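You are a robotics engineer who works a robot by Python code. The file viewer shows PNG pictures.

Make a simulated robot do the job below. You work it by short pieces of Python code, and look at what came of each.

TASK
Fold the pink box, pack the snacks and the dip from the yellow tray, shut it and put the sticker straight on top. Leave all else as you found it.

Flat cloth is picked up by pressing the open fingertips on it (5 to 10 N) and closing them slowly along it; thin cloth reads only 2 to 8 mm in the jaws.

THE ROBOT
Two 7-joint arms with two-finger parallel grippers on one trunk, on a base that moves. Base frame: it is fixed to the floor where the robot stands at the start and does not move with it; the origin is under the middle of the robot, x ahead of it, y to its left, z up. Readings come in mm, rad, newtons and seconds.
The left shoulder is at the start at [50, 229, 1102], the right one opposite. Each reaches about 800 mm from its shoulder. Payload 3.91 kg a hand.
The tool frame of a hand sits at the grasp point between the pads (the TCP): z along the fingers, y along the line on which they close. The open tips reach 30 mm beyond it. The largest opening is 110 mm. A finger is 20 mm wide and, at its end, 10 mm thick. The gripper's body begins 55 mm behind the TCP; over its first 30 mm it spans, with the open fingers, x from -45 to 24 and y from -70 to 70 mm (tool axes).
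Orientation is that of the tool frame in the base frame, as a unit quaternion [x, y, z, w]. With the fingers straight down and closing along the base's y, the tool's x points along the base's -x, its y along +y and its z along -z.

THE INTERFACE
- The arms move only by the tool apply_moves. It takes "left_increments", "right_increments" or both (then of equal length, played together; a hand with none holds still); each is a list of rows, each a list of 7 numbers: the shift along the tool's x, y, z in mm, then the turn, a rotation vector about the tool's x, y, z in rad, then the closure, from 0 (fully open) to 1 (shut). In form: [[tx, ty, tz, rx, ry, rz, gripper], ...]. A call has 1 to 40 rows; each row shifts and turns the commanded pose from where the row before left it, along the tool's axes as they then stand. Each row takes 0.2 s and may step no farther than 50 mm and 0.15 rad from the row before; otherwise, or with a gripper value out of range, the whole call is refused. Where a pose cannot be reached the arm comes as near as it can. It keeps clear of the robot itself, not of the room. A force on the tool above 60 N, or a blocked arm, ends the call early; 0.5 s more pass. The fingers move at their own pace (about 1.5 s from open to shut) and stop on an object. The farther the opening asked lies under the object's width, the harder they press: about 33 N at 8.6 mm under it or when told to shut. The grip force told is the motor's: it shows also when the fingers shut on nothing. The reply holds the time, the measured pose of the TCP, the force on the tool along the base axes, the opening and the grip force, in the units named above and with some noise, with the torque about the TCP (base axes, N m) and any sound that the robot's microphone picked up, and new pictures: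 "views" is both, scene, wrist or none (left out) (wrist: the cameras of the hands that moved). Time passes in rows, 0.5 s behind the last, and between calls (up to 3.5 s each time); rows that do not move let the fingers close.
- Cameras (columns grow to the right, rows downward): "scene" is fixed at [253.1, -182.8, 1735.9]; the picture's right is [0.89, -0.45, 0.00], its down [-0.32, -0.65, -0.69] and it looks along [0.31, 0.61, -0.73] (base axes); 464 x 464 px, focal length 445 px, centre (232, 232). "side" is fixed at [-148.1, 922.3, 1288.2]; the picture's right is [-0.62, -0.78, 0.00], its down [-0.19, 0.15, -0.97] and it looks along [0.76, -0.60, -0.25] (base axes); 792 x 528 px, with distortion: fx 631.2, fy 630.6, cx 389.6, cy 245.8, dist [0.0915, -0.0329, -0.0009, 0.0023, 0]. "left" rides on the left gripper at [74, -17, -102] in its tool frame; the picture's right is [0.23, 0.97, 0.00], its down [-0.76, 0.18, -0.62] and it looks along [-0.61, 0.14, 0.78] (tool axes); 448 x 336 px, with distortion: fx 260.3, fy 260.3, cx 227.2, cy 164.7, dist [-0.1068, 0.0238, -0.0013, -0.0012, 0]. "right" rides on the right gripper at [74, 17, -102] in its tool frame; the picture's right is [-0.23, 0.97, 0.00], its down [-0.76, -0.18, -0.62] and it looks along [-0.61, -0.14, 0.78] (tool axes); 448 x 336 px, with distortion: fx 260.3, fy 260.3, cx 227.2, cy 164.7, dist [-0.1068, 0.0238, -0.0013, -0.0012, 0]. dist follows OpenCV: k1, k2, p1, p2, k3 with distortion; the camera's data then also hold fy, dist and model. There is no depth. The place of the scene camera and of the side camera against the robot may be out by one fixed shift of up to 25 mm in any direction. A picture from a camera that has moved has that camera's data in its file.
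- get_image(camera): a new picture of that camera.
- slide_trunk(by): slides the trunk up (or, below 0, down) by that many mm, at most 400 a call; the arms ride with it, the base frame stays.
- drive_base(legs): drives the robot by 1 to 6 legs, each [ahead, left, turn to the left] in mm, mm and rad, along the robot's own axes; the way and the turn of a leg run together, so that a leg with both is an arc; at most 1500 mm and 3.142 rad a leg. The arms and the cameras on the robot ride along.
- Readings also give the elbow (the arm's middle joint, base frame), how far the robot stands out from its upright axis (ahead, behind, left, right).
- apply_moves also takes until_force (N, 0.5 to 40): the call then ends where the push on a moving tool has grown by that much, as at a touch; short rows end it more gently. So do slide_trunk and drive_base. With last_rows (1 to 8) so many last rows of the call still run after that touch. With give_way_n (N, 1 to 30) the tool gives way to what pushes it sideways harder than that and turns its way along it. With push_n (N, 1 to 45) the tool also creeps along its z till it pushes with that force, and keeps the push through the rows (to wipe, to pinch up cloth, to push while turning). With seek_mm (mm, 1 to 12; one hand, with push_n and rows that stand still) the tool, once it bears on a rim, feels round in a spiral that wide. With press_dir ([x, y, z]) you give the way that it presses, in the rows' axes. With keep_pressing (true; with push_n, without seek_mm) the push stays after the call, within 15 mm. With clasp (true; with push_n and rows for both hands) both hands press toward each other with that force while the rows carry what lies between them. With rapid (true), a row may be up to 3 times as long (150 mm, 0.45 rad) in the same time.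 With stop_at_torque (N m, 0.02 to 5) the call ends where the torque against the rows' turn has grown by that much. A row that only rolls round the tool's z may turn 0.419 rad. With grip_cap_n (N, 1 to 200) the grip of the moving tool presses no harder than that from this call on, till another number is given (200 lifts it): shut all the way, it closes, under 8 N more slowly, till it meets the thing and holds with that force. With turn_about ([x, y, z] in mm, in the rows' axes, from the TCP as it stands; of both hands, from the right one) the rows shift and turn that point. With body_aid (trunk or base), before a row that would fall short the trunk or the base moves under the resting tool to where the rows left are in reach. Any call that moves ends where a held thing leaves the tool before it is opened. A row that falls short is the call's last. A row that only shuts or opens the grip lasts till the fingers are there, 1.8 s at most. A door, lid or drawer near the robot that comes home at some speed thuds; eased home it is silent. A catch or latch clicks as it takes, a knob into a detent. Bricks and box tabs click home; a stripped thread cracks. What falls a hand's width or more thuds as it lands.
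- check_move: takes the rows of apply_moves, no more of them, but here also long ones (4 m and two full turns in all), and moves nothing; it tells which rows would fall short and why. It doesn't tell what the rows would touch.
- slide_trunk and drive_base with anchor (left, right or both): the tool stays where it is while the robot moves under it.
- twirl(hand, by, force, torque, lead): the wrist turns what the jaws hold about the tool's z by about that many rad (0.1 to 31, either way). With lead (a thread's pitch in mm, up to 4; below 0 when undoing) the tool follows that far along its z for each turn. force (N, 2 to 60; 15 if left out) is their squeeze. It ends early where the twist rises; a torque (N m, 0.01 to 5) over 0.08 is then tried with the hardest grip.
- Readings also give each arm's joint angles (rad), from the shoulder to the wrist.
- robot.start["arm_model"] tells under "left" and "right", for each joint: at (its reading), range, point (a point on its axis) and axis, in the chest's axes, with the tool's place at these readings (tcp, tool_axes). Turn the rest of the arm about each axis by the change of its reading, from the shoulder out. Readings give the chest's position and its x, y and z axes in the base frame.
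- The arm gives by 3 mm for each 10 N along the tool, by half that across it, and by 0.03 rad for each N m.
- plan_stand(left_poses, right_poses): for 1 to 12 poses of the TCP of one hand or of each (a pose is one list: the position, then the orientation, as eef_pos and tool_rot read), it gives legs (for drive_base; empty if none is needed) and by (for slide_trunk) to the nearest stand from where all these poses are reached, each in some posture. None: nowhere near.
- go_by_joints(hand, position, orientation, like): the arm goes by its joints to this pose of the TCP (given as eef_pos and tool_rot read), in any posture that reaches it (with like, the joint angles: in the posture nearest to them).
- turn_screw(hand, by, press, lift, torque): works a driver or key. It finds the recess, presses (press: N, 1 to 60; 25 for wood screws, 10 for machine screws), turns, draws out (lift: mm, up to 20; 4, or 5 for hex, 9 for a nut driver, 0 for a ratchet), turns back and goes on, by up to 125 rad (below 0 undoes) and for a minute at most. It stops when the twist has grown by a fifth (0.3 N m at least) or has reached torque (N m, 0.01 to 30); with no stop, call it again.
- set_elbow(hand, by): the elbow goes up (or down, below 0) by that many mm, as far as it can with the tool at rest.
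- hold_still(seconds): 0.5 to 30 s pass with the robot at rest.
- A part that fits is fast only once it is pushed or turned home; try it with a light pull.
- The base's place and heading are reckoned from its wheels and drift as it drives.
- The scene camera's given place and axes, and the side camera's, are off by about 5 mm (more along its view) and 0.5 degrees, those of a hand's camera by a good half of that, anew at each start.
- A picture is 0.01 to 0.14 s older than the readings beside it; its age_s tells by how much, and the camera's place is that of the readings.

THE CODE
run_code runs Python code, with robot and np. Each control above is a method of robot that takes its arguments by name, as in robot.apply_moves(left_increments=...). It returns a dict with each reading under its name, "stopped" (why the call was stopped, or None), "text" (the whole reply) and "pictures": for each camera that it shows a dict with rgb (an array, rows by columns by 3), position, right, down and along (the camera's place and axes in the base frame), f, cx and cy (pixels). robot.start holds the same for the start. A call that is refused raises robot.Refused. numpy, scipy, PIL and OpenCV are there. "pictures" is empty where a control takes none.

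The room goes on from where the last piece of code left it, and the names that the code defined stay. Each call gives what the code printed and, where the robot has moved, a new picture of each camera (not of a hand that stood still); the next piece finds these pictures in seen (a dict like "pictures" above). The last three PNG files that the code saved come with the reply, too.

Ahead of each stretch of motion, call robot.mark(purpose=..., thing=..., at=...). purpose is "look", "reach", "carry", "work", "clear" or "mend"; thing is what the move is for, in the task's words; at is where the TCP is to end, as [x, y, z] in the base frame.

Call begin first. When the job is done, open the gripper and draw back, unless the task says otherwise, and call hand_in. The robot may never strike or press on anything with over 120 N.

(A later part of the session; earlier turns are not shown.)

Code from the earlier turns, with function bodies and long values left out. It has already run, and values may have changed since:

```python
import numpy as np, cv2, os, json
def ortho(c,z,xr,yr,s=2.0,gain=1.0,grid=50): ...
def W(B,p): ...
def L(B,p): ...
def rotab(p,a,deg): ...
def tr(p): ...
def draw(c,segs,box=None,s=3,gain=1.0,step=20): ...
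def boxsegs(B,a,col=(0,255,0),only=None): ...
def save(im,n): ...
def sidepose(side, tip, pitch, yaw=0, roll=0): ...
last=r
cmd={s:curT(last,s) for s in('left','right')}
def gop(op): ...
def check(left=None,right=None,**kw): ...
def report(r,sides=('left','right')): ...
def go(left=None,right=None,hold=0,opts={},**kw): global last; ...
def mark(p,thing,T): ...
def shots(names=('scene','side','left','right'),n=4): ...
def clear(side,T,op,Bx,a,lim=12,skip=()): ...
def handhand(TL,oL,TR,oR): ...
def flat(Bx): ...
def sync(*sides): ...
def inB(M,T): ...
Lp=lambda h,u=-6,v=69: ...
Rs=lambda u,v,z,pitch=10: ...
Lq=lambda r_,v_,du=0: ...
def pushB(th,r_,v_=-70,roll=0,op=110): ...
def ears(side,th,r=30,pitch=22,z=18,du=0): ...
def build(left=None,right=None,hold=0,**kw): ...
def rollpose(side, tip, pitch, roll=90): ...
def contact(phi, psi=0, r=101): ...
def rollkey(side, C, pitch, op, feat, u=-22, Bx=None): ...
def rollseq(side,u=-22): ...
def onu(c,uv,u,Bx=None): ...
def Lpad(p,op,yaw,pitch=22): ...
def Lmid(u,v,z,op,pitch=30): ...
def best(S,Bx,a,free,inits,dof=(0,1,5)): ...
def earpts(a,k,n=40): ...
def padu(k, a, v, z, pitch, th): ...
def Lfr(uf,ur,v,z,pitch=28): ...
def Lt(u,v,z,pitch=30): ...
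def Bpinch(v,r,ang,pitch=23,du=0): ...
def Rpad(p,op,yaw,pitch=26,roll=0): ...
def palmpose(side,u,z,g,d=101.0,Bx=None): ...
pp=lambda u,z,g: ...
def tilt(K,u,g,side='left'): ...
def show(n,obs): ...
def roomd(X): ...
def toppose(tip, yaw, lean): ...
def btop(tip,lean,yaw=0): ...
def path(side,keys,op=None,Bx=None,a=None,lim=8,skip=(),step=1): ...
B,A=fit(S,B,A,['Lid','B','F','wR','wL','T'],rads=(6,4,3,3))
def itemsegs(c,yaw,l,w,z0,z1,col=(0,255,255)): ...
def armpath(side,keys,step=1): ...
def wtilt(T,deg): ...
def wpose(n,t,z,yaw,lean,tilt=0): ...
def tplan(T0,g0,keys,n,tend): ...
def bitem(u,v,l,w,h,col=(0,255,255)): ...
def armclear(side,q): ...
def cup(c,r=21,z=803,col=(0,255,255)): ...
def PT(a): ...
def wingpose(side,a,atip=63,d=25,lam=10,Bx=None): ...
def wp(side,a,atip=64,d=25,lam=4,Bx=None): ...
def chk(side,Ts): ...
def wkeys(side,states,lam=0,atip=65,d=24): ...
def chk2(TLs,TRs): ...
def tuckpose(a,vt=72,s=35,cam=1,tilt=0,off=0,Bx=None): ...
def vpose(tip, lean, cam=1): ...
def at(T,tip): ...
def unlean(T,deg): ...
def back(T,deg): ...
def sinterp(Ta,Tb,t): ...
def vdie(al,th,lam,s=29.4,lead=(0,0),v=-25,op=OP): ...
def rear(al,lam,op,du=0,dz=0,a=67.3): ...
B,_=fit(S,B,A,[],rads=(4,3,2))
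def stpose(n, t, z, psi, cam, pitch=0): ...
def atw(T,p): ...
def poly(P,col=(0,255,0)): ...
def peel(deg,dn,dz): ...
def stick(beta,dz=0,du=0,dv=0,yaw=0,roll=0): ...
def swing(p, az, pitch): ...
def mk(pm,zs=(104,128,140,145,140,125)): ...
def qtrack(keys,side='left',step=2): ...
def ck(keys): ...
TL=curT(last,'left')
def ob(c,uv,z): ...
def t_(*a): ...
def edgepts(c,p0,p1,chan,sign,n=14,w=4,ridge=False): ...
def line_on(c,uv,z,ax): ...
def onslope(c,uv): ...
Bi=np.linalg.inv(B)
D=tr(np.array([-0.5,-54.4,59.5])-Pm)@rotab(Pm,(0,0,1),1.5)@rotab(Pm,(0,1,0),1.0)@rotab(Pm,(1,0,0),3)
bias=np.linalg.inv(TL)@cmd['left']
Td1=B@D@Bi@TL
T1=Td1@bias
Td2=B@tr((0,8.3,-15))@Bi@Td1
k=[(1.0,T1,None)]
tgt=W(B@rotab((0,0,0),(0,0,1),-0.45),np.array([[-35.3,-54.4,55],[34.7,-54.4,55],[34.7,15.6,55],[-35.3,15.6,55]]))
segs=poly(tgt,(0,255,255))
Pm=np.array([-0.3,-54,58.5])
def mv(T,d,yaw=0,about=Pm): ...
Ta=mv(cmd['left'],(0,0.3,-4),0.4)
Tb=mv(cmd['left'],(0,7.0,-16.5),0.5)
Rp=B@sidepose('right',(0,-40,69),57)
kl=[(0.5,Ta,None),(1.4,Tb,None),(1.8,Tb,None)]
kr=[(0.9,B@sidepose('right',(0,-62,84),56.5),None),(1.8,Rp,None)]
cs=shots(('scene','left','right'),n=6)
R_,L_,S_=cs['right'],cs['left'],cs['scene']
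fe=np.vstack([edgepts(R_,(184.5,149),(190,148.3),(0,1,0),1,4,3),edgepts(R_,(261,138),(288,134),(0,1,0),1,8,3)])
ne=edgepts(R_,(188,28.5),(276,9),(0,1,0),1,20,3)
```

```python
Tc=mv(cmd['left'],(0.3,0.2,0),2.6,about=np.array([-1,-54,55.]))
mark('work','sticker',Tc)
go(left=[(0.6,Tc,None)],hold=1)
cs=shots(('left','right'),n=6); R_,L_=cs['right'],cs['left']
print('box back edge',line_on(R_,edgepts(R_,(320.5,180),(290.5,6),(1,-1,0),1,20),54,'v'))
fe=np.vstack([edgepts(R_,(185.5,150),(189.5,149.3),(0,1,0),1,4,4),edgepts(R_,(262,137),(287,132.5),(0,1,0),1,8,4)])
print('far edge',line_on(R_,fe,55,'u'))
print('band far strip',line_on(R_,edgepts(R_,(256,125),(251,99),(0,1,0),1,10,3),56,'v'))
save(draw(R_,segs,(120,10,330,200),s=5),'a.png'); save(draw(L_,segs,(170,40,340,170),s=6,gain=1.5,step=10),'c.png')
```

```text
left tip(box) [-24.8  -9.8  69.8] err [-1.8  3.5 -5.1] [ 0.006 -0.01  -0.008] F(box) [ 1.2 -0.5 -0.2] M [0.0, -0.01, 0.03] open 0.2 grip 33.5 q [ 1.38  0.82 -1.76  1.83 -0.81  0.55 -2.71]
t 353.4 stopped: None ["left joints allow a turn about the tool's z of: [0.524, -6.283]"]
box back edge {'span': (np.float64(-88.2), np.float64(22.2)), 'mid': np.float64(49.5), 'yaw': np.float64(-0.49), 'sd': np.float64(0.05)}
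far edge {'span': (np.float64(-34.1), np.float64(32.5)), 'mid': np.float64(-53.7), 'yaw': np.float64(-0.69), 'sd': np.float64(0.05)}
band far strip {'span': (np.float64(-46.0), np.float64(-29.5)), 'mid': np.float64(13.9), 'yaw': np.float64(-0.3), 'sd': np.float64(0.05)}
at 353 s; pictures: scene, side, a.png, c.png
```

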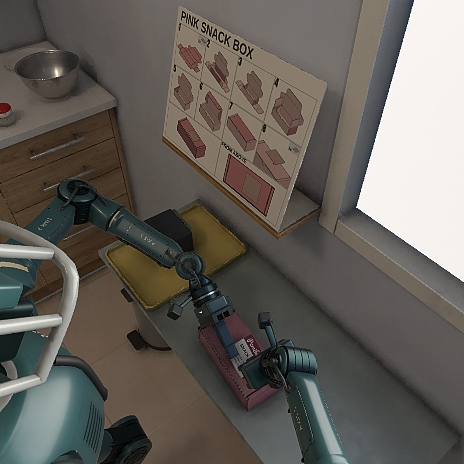

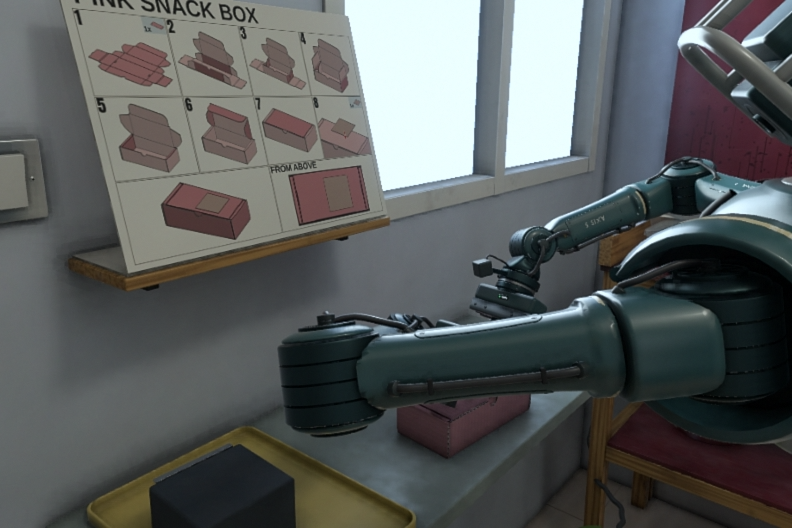

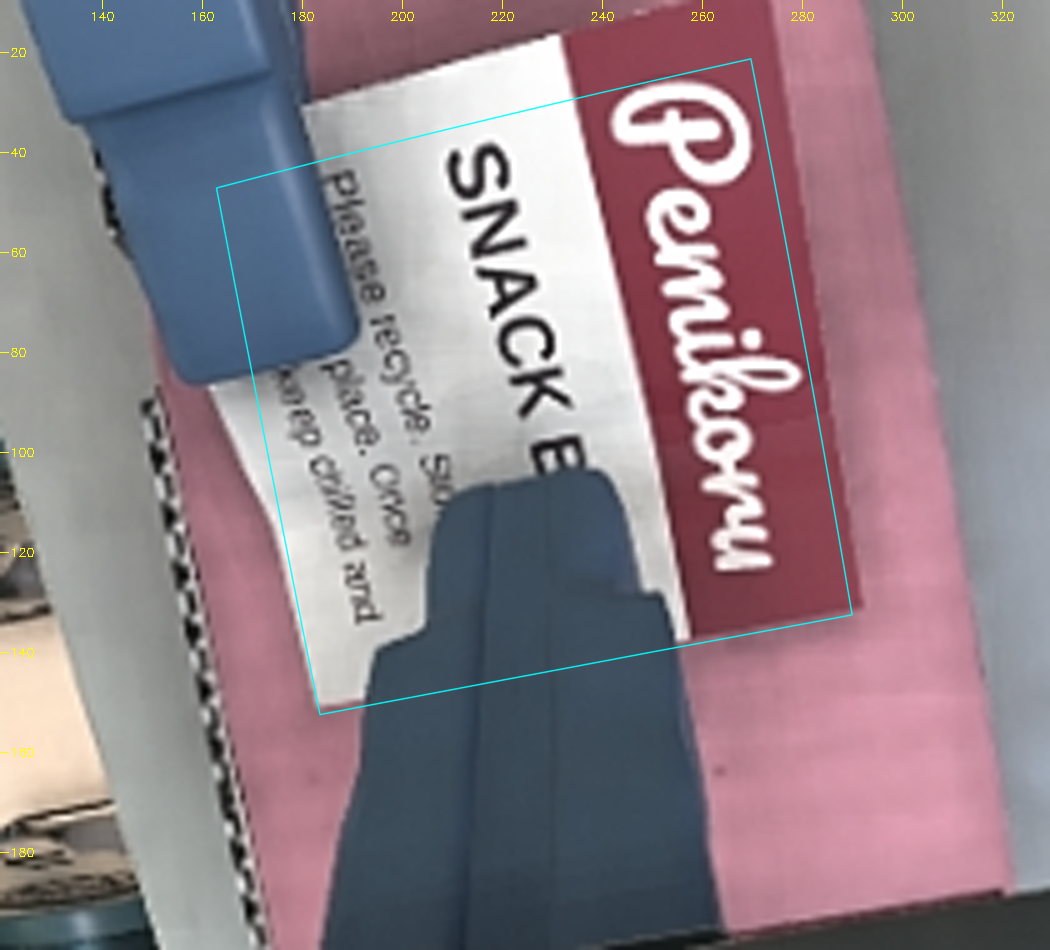

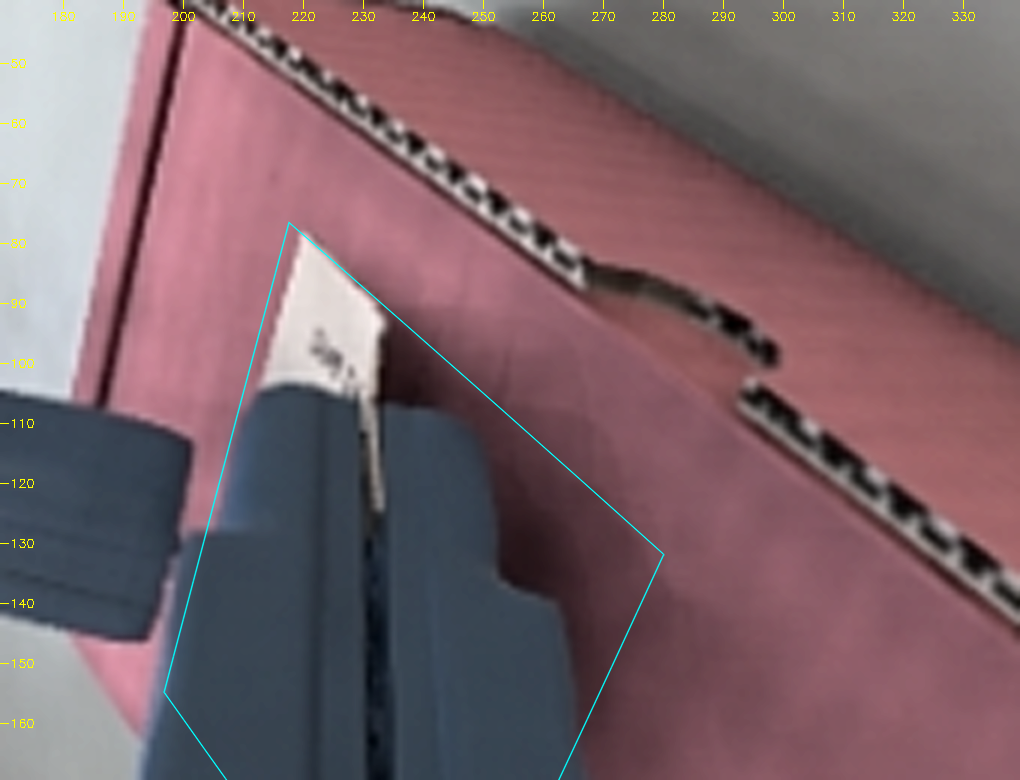

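```python
Rq=B@sidepose('right',(0.5,-36.5,54),57)
mark('work','sticker',B@sidepose('right',(0.5,-36.5,59),57))
go(right=[(0.5,B@sidepose('right',(0.5,-36.5,63),57),None),(1.6,Rq,None)],opts=dict(until_force=5))
report(last,['left'])
cs=shots(('left','right'),n=6); R_,L_=cs['right'],cs['left']
save(draw(R_,segs,(120,10,330,200),s=5),'a.png'); save(draw(L_,segs,(170,40,340,170),s=6,gain=1.5,step=10),'c.png')
```

```text
right tip(box) [  0.1 -35.5  62. ] err [0. 0. 0.] [0. 0. 0.] F(box) [0.2 0.4 1.6] M [0.02, 0.02, -0.02] open 0.0 grip 22.8 q [ 1.66  0.57 -1.92  1.74 -1.21  0.76 -0.63]
t 355.1 stopped: stopped in row 6 (right hand): the force on the tool changed by as much as was asked; the commanded pose now lies on the row's line, as far along as the tool got ["right joints allow a turn about the tool's z of: [4.363, -2.443]", "stopped in row 6 (right hand): the force on the tool changed by as much as was asked; the commanded pose now lies on the row's line, as far along as the tool got"]
left tip(box) [-24.9 -10.   69.8] err [-1.9  3.3 -5.1] [ 0.006 -0.01  -0.008] F(box) [ 0.2 -0.1 -1.2] M [0.02, -0.01, 0.0] open 0.1 grip 32.5 q [ 1.38  0.82 -1.76  1.83 -0.81  0.55 -2.71]
t 355.1 stopped: stopped in row 6 (right hand): the force on the tool changed by as much as was asked; the commanded pose now lies on the row's line, as far along as the tool got ["right joints allow a turn about the tool's z of: [4.363, -2.443]", "stopped in row 6 (right hand): the force on the tool changed by as much as was asked; the commanded pose now lies on the row's line, as far along as the tool got"]
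at 355 s; pictures: scene, right, side, a.png, c.png
```

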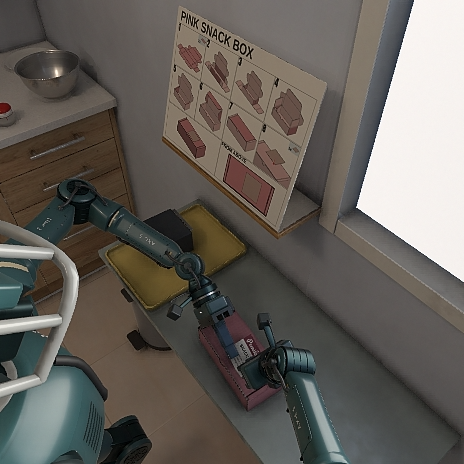

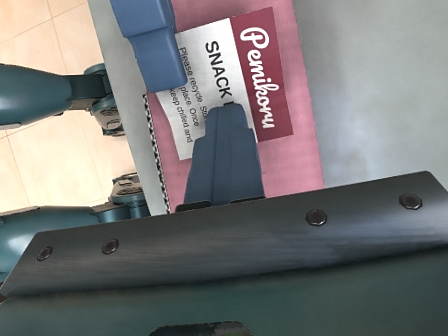

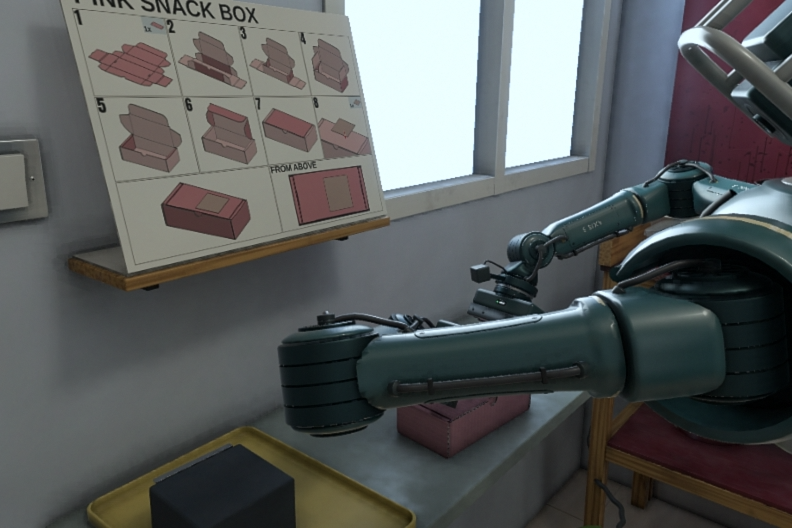

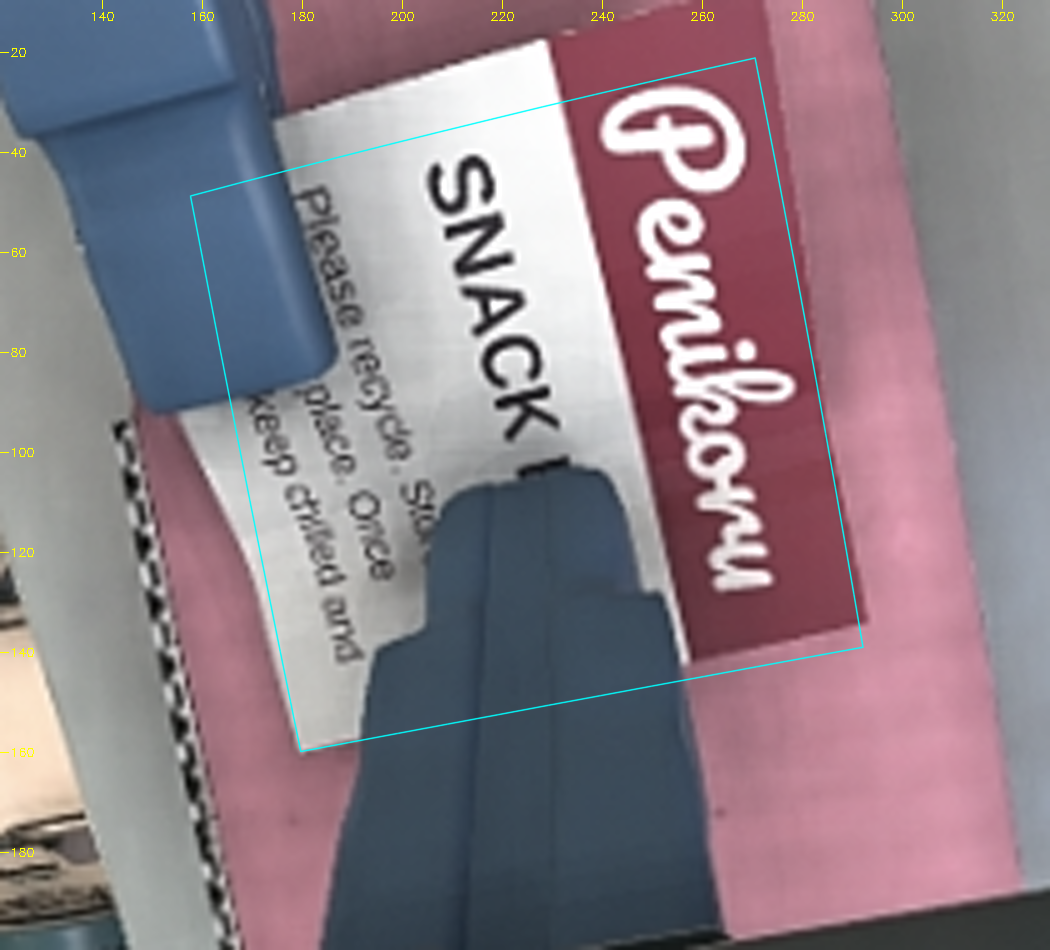

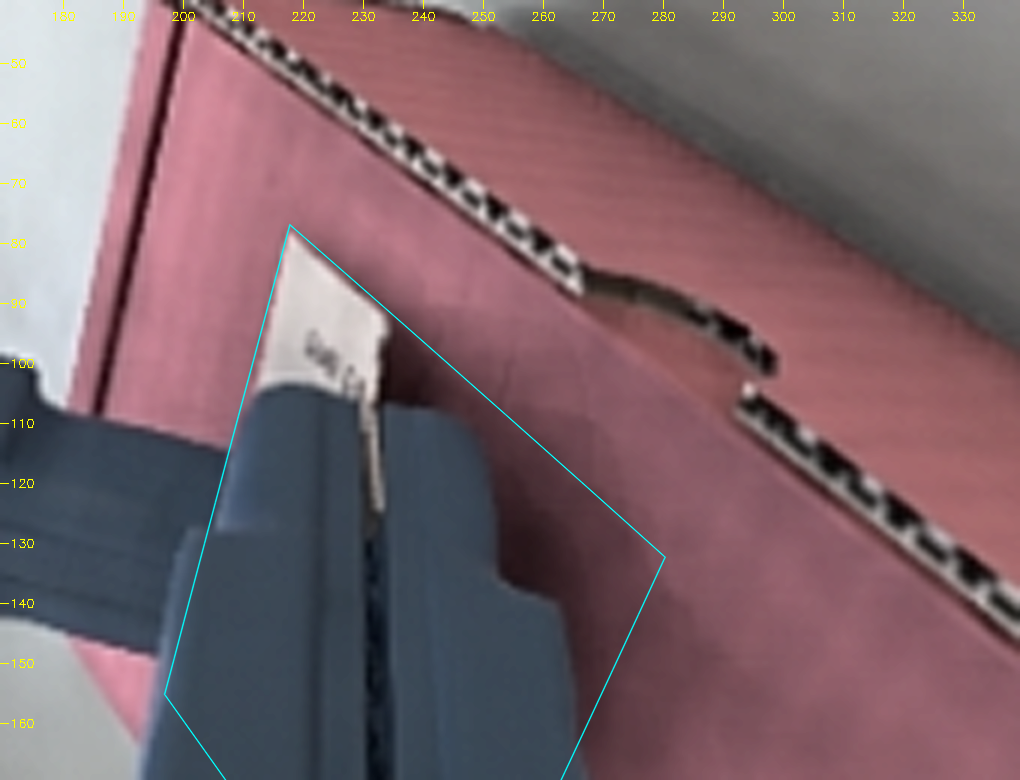

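```python
print('cam',L(B,R_['position']).round(1))
print('box back edge',line_on(R_,edgepts(R_,(323.5,180),(293,6),(1,-1,0),1,20),54,'v'))
print('front wall outer',line_on(R_,edgepts(R_,(163,197),(142,97),(1,1,1),1,20,2.5),55,'v'))
fe=np.vstack([edgepts(R_,(182,159.5),(188,158.2),(0,1,0),1,4,3),edgepts(R_,(261,141.5),(290,134.8),(0,1,0),1,8,3)])
print('far edge',line_on(R_,fe,55,'u'))
print('band far strip',line_on(R_,edgepts(R_,(253.5,126),(248,100),(0,1,0),1,10,2.5),55.5,'v'))
print('back far strip',line_on(R_,edgepts(R_,(292.5,131),(285.5,98),(1,1,1),1,10,2.5),55.5,'v'))
print('front far strip',line_on(R_,edgepts(R_,(178.5,157),(170,125),(0,1,0),1,10,2.5),55.5,'v'))
ne=edgepts(R_,(178,33),(255,11),(0,1,0),1,20,3)
for z in (78,): print('near edge',z,line_on(R_,ne,z,'u'))
print('corners',ob(R_,(179.3,160),55),ob(R_,(293,134),55))
```

```text
cam [ 15.2 -48.6 212.2]
box back edge {'span': (np.float64(-82.6), np.float64(21.5)), 'mid': np.float64(49.0), 'yaw': np.float64(-0.54), 'sd': np.float64(0.05)}
front wall outer {'span': (np.float64(-75.6), np.float64(-10.8)), 'mid': np.float64(-50.8), 'yaw': np.float64(-0.45), 'sd': np.float64(0.55)}
far edge {'span': (np.float64(-34.2), np.float64(33.5)), 'mid': np.float64(-52.9), 'yaw': np.float64(1.78), 'sd': np.float64(0.03)}
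band far strip {'span': (np.float64(-42.8), np.float64(-27.1)), 'mid': np.float64(13.3), 'yaw': np.float64(1.79), 'sd': np.float64(0.03)}
back far strip {'span': (np.float64(-50.1), np.float64(-30.4)), 'mid': np.float64(35.1), 'yaw': np.float64(1.62), 'sd': np.float64(0.05)}
front far strip {'span': (np.float64(-52.2), np.float64(-31.8)), 'mid': np.float64(-36.4), 'yaw': np.float64(2.66), 'sd': np.float64(0.07)}
near edge 78 {'span': (np.float64(-15.4), np.float64(25.4)), 'mid': np.float64(12.5), 'yaw': np.float64(1.59), 'sd': np.float64(0.23)}
corners [-36.  -54.2  55. ] [ 35.3 -51.9  55. ]
at 355 s; pictures: none, as the robot has not moved
```

```python
Td=mv(cmd['left'],(0,0,0),-2.2,about=np.array([0,-44,55.]))
mark('mend','sticker',Td)
go(left=[(0.6,Td,None)],hold=2); report(last,['right'])
cs=shots(('left','right'),n=6); R_,L_=cs['right'],cs['left']
print('box back edge',line_on(R_,edgepts(R_,(323.5,180),(293,6),(1,-1,0),1,20),54,'v'))
fe=np.vstack([edgepts(R_,(183,158.5),(188,157.5),(0,1,0),1,4,4),edgepts(R_,(261,142),(289,135.8),(0,1,0),1,8,4)])
print('far edge',line_on(R_,fe,55,'u'))
print('band far strip',line_on(R_,edgepts(R_,(253.5,126),(248.3,100),(0,1,0),1,10,2.5),55.5,'v'))
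save(draw(R_,segs,(120,10,330,200),s=5),'a.png')
```

```text
left tip(box) [-24.8  -9.9  70.9] err [-3.   2.3 -4. ] [ 0.007 -0.011 -0.003] F(box) [-0.6  1.   0. ] M [0.0, -0.04, 0.09] open 0.1 grip 32.9 q [ 1.36  0.81 -1.74  1.8  -0.79  0.61 -2.75]
t 356.3 stopped: None ["left joints allow a turn about the tool's z of: [0.349, -6.283]"]
right tip(box) [ -0.1 -35.7  61.9] err [-0.1 -0.1 -0.1] [-0.003 -0.     0.   ] F(box) [ 0.7 -0.2  0.7] M [0.01, 0.02, 0.0] open 0.0 grip 23.0 q [ 1.66  0.57 -1.92  1.74 -1.21  0.76 -0.63]
t 356.3 stopped: None ["left joints allow a turn about the tool's z of: [0.349, -6.283]"]
box back edge {'span': (np.float64(-82.7), np.float64(21.2)), 'mid': np.float64(49.8), 'yaw': np.float64(-1.58), 'sd': np.float64(0.07)}
far edge {'span': (np.float64(-33.5), np.float64(32.7)), 'mid': np.float64(-53.3), 'yaw': np.float64(-0.48), 'sd': np.float64(0.08)}
band far strip {'span': (np.float64(-42.9), np.float64(-27.3)), 'mid': np.float64(14.1), 'yaw': np.float64(-0.08), 'sd': np.float64(0.04)}
at 356 s; pictures: scene, side, a.png
```

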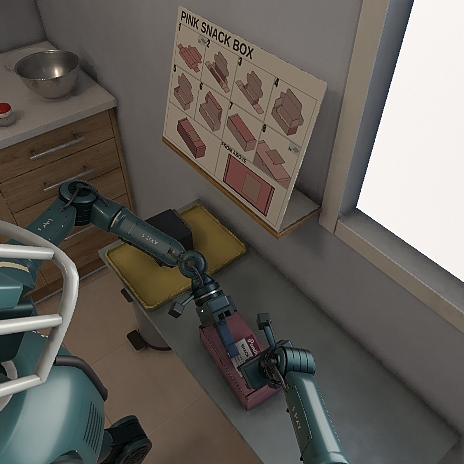

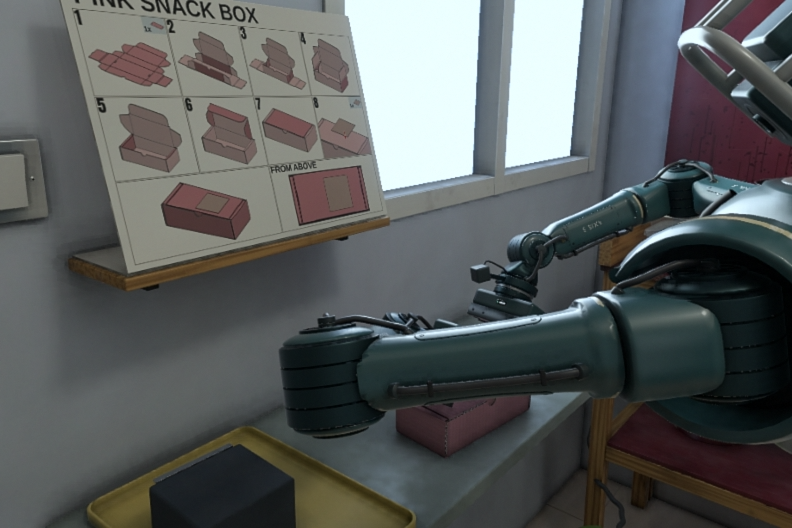

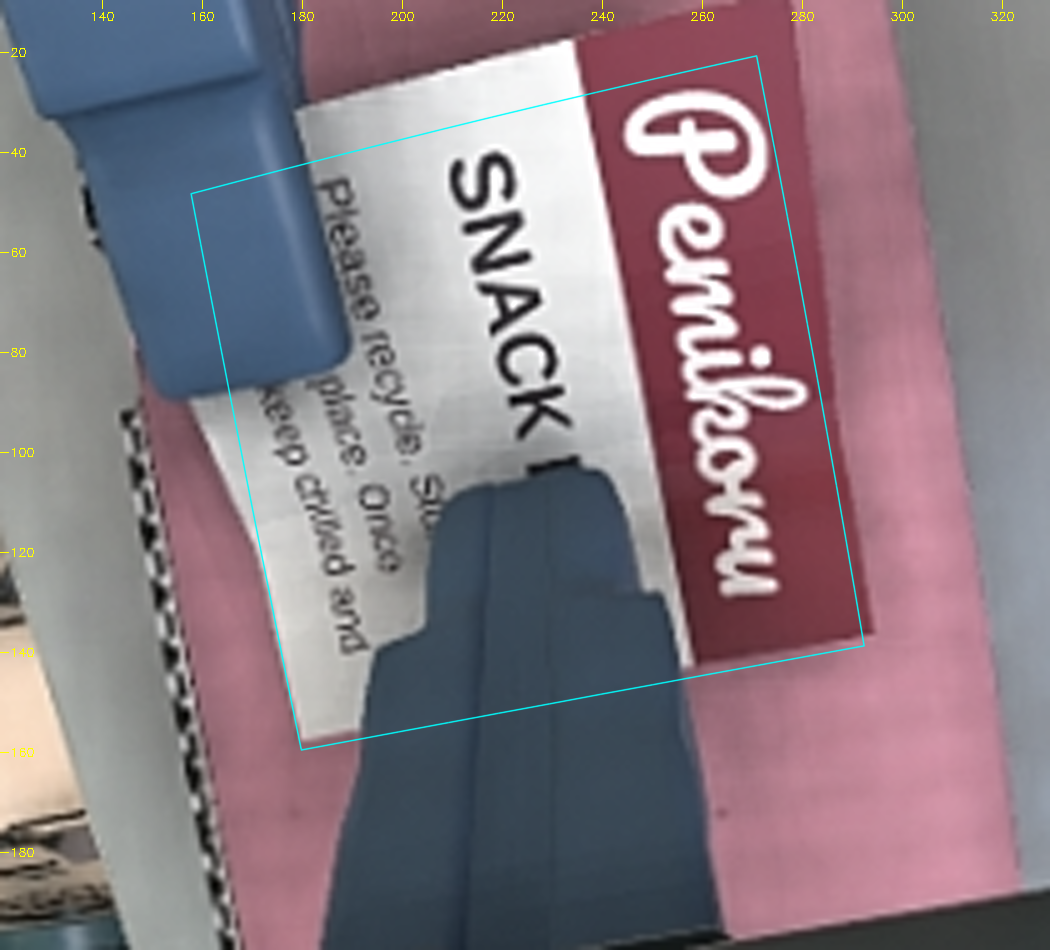

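```python
Rq=B@tr((0,0,-2.6))@Bi@cmd['right']
L0=cmd['left']; L1=L0@tr((0,0,-30)); L2=B@tr((-8,10,12))@Bi@L0@tr((0,0,-75)); L3=B@tr((-30,20,30))@Bi@L0@tr((0,0,-150))
kl=[(0.6,L0,gop(6)),(1.4,L1,gop(6)),(1.9,L2,gop(40)),(2.8,L3,0.0)]
check(kl); path('left',kl,lim=6,skip=()); print(armpath('left',kl).round(2)); print(L(B,W(L3,[0,0,30])).round(0))
mark('work','sticker',Rq)
go(right=[(0.4,Rq,None)],hold=2)
```

```text
14 rows: every row is in reach
[ 0.76  1.09 -0.64  1.9  -0.97  1.27 -2.53]
[-43. 136. 182.]
right tip(box) [ -0.1 -35.8  61.8] err [-0.2 -0.2  2.4] [-0.001 -0.001 -0.   ] F(box) [-1.2 -1.5  4.4] M [0.03, 0.06, -0.02] open 0.0 grip 22.6 q [ 1.66  0.57 -1.92  1.74 -1.21  0.76 -0.63]
t 357.2 stopped: None ["right joints allow a turn about the tool's z of: [4.363, -2.443]"]
at 357 s; pictures: scene, side
```

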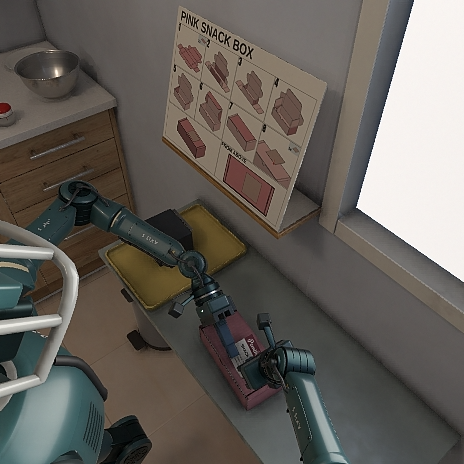

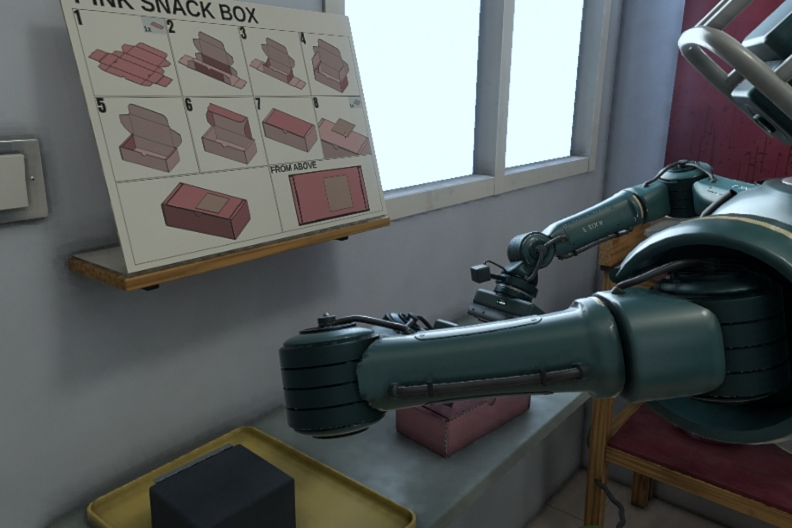

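```python
L1=L0@tr((0,0,-34))
mark('clear','sticker',L1)
go(left=[(0.4,L0,gop(6)),(0.6,L0,gop(6)),(1.5,L1,gop(6))]); report(last,['right'])
cs=shots(('left','right'),n=4); R_,L_=cs['right'],cs['left']
save(draw(R_,segs,(120,0,330,200),s=5),'a.png'); save(draw(L_,[],(170,30,340,170),s=6,gain=1.5,step=10),'c.png')
```

```text
left tip(box) [-22.   19.8  88.9] err [-2.4  3.1 -3.5] [ 0.006 -0.014 -0.004] F(box) [-0.3  0.1 -0.5] M [-0.02, -0.01, -0.01] open 6.4 grip 0.0 q [ 1.38  0.9  -1.7   1.82 -0.77  0.68 -2.77]
t 359.5 stopped: None ["left joints allow a turn about the tool's z of: [0.349, -6.283]"]
right tip(box) [ -1.2 -35.9  60.9] err [-1.2 -0.5  1.5] [-0.001  0.001  0.   ] F(box) [-1.3  0.3  3.3] M [0.05, -0.01, -0.01] open 0.0 grip 23.0 q [ 1.66  0.57 -1.92  1.74 -1.21  0.76 -0.63]
t 359.5 stopped: None ["left joints allow a turn about the tool's z of: [0.349, -6.283]"]
at 360 s; pictures: scene, left, side, a.png, c.png
```

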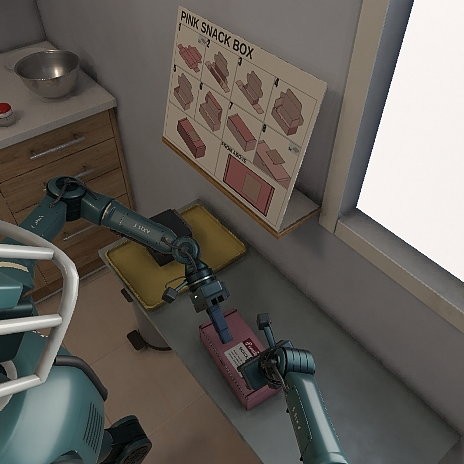

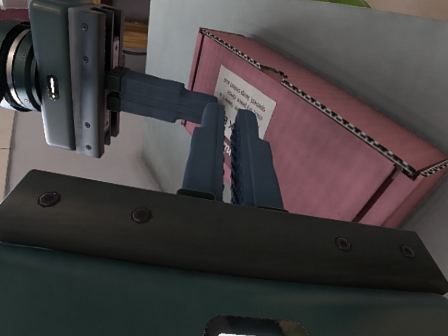

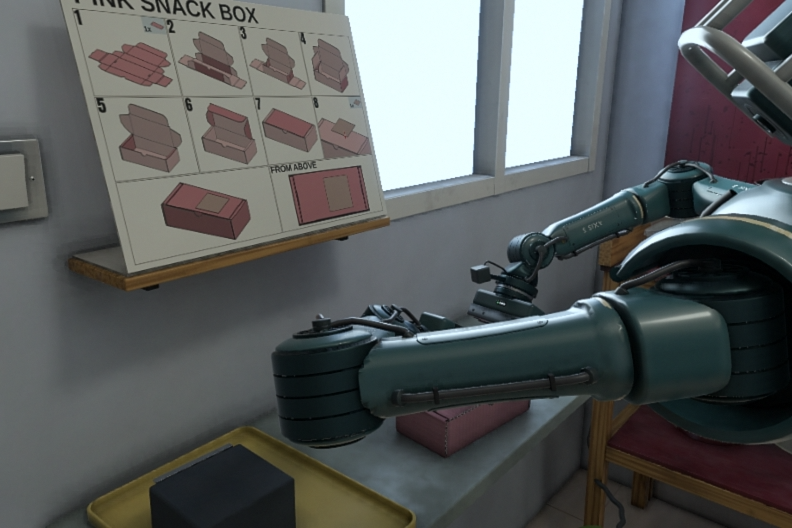

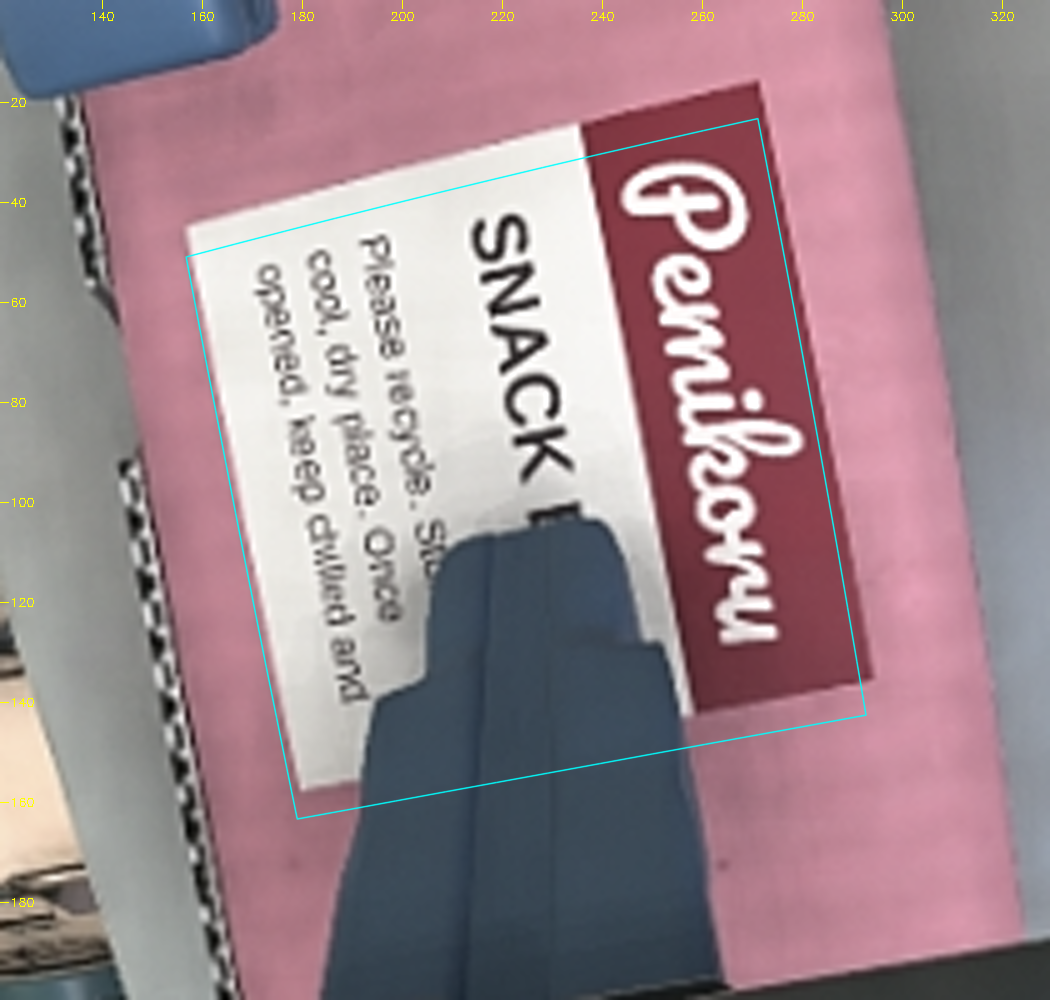

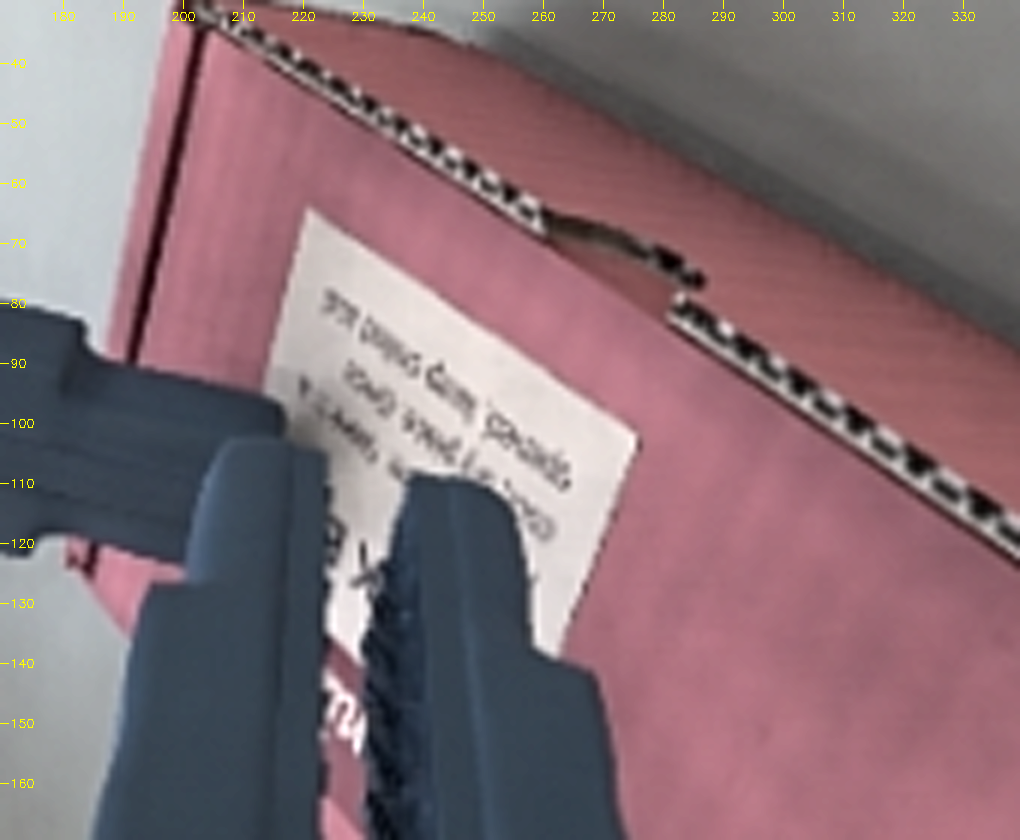

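```python
print('box back edge',line_on(R_,edgepts(R_,(323.5,180),(296,6),(1,-1,0),1,20),54,'v'))
print('front wall outer',line_on(R_,np.vstack([edgepts(R_,(162.5,197),(143,96),(1,1,1),1,20,2.5),edgepts(R_,(137,55),(130.7,23),(1,1,1),1,6,2.5)]),55,'v'))
print('st front',line_on(R_,edgepts(R_,(179,154),(157.5,48),(0,1,0),1,20,2.5),55,'v'))
print('st back',line_on(R_,edgepts(R_,(293.7,132),(272,19),(1,1,1),1,20,2.5),55,'v'))
print('st near',line_on(R_,edgepts(R_,(160,44),(268,16.7),(0,1,0),1,20,2.5),55,'u'))
fe=np.vstack([edgepts(R_,(182,157.3),(188,156),(0,1,0),1,4,3),edgepts(R_,(261,142),(291,136),(0,1,0),1,8,3)])
print('st far',line_on(R_,fe,55,'u'))
print('notch ends',ob(R_,(145,91.5),55),ob(R_,(139,57),55))
cs=shots(('scene',),n=6)
save(draw(cs['scene'],segs+boxsegs(B,A,only=['Lid']),(190,300,290,415),s=8,gain=1.4,step=10),'b.png')
```

```text
box back edge {'span': (np.float64(-80.1), np.float64(22.3)), 'mid': np.float64(50.1), 'yaw': np.float64(-1.53), 'sd': np.float64(0.05)}
front wall outer {'span': (np.float64(-73.2), np.float64(37.0)), 'mid': np.float64(-49.2), 'yaw': np.float64(-1.6), 'sd': np.float64(0.54)}
st front {'span': (np.float64(-48.5), np.float64(17.5)), 'mid': np.float64(-34.5), 'yaw': np.float64(-0.15), 'sd': np.float64(0.05)}
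st back {'span': (np.float64(-48.7), np.float64(17.6)), 'mid': np.float64(35.9), 'yaw': np.float64(0.12), 'sd': np.float64(0.05)}
st near {'span': (np.float64(-32.3), np.float64(33.8)), 'mid': np.float64(19.5), 'yaw': np.float64(0.07), 'sd': np.float64(0.06)}
st far {'span': (np.float64(-33.0), np.float64(34.0)), 'mid': np.float64(-50.8), 'yaw': np.float64(-0.13), 'sd': np.float64(0.05)}
notch ends [-47.7  -6.4  55. ] [-47.1  15.2  55. ]
at 360 s; pictures: b.png
```

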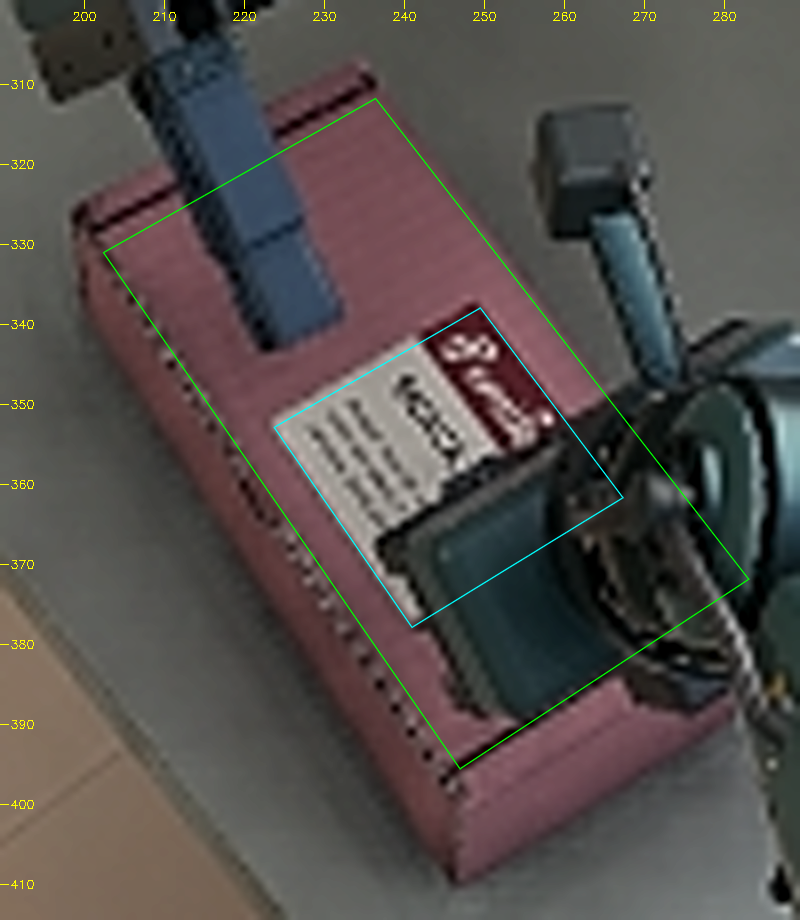

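```python
def rp(u,v,z): return B@sidepose('right',(u,v,z),57)
g=gop(28)
kr=[(0.4,rp(0.5,-35,67),1.0),(0.9,rp(1,-11,68),g),(1.2,rp(1,-7,64),g),(1.6,rp(1,-7,57.3),g),(2.0,rp(1,-7,57.3),g),
    (2.4,rp(1,-6,66),g),(2.8,rp(1,13,67),g),(3.1,rp(1,16,64),g),(3.5,rp(1,16,57.3),g)]
kl=[(0.6,L2,gop(30)),(1.8,L3,0.0),(3.5,L3,0.0)]
P=build(kl,kr)
print(min(handhand(a,110*(1-ga),b,110*(1-gb)) for a,ga,b,gb in zip(*P['left'],*P['right'])))
print(np.array([L(B,W(T,[0,0,30])) for T in P['right'][0]]).round(1).tolist())
check(kl,kr); path('left',kl,lim=10)
zmin=min(L(B,W(T,[0,0,30]))[2] for T in P['right'][0]); assert zmin>56.5
mark('work','sticker',rp(1,16,61))
go(left=kl,right=kr,hold=3)
cs=shots(('left','right'),n=4); R_,L_=cs['right'],cs['left']
save(np.hstack([cv2.resize(L_['rgb'],None,fx=2,fy=2),cv2.resize(R_['rgb'],None,fx=2,fy=2)]),'b.png')
```

```text
59.4
[[0.3, -35.4, 62.9], [0.5, -35.0, 66.9], [0.7, -28.3, 67.6], [0.9, -15.9, 67.9], [1.0, -9.6, 67.6], [1.0, -7.1, 64.5], [1.0, -7.0, 60.8], [1.0, -7.0, 57.5], [1.0, -7.0, 57.3], [1.0, -7.0, 57.3], [1.0, -6.9, 59.6], [1.0, -6.3, 65.1], [1.0, -1.6, 66.5], [1.0, 10.4, 67.0], [1.0, 14.7, 66.3], [1.0, 16.0, 63.9], [1.0, 16.0, 59.9], [1.0, 16.0, 57.3]]
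18 rows: every row is in reach
left tip(box) [-47.3 137.  178.6] err [-4.2  0.7 -3.4] [ 0.007 -0.009 -0.009] F(box) [ 0.9 -0.4  0.2] M [0.0, 0.0, -0.02] open 109.8 grip 0.0 q [ 1.5   1.26 -1.58  1.91 -0.65  1.03 -2.8 ]
right tip(box) [ 0.1 14.7 59.7] err [-0.8 -1.3  2.5] [-0.004 -0.001 -0.001] F(box) [-2.  -1.3  6. ] M [0.03, -0.07, -0.01] open 28.1 grip 0.1 q [ 1.65  0.42 -1.91  1.67 -1.24  0.74 -0.52]
t 363.8 stopped: None ["left joints allow a turn about the tool's z of: [0.175, -6.109]", "right joints allow a turn about the tool's z of: [4.363, -2.443]"]
at 364 s; pictures: scene, right, left, side, b.png
```

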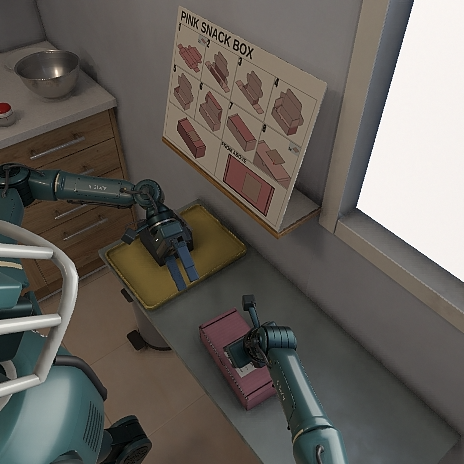

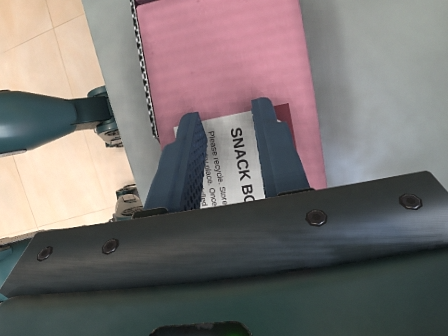

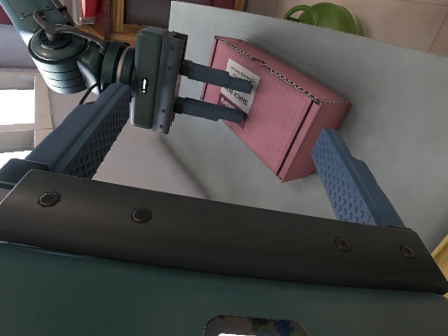

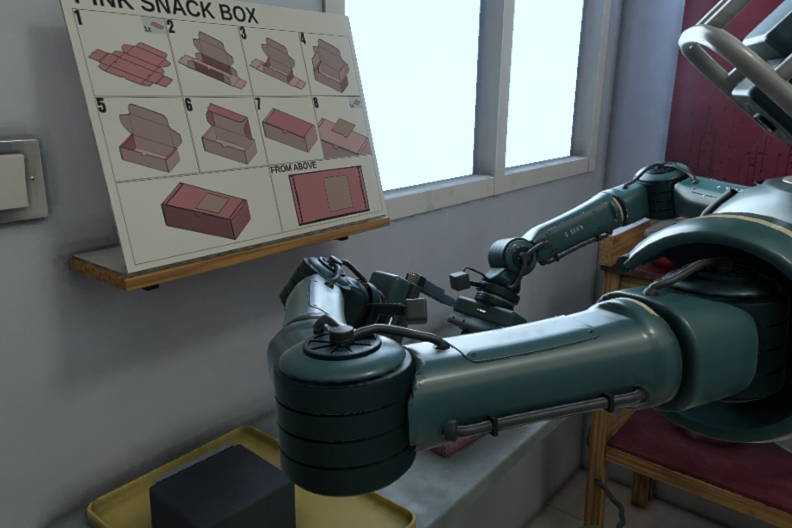

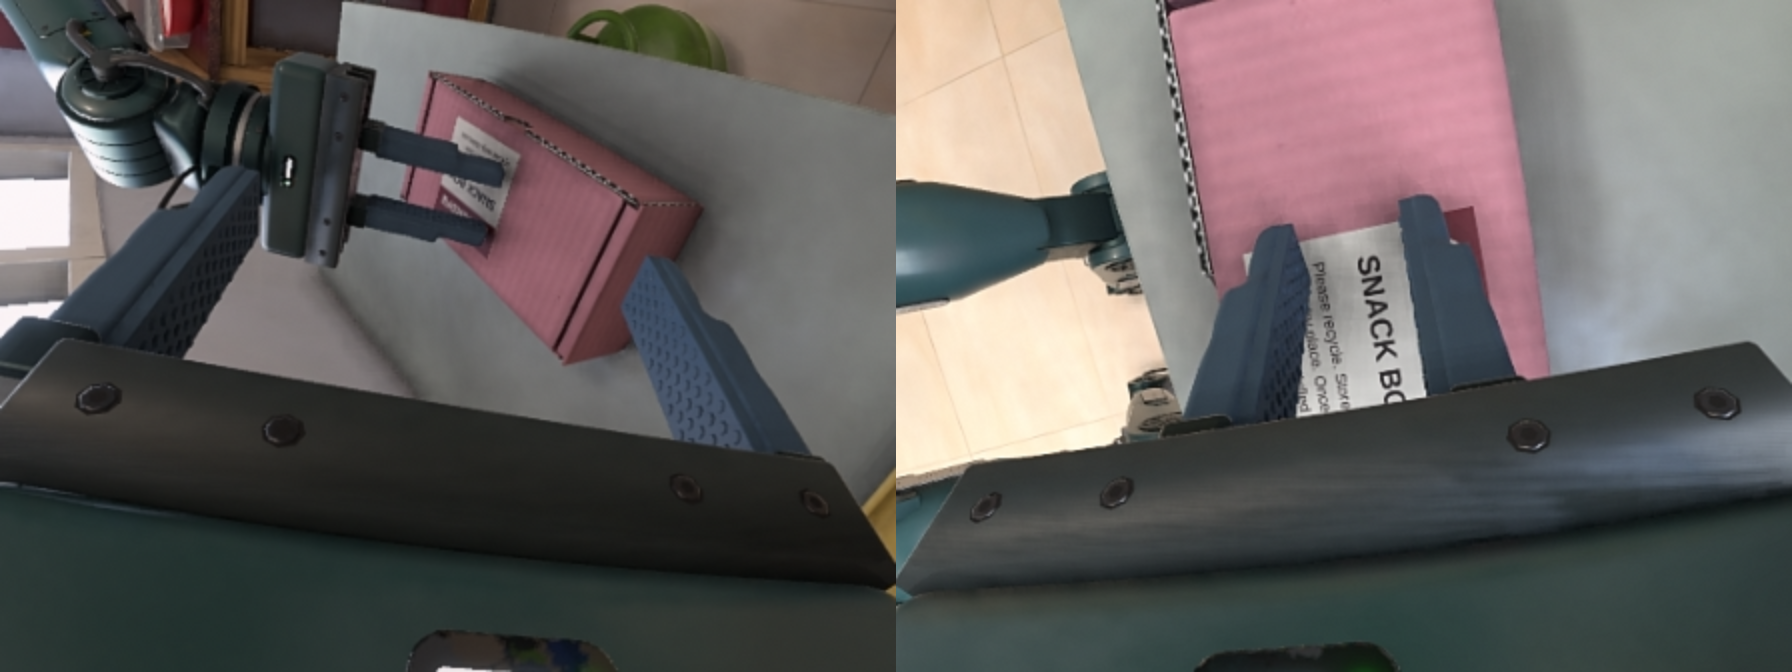

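```python
Rf=B@sidepose('right',(-10,-125,190),47)
kr=[(0.4,rp(1,13,76),g),(1.0,B@sidepose('right',(-2,-30,125),53),gop(70)),(2.0,Rf,0.0)]
check(None,kr); path('right',kr,lim=-3); armpath('right',kr)
mark('clear','pink box',Rf)
go(right=kr,hold=1)
cs=shots(n=6); R_,L_=cs['right'],cs['left']
save(np.hstack([cv2.resize(cs['scene']['rgb'],(792,792),interpolation=cv2.INTER_CUBIC),cv2.resize(cs['side']['rgb'],(1188,792))]),'a.png')
save(np.hstack([draw(L_,[],(180,10,380,200),s=4,gain=1.3,step=0),draw(R_,[],(140,0,330,190),s=4,step=0)]),'b.png')
save(ortho(R_,B[2,3]+54.5,(400,560),(130,390),s=4,grid=0),'c.png')
```

```text
10 rows: every row is in reach
right tip(box) [  -9.  -124.1  189.8] err [0.9 1.4 0.1] [-0.014 -0.    -0.   ] F(box) [-0.   0.5 -0.7] M [-0.02, -0.01, 0.0] open 109.6 grip 0.1 q [ 1.72  0.94 -1.68  1.84 -0.95  1.02 -0.85]
t 366.4 stopped: None ["right joints allow a turn about the tool's z of: [4.363, -2.269]"]
at 366 s; pictures: scene, right, side, a.png, b.png, c.png
```

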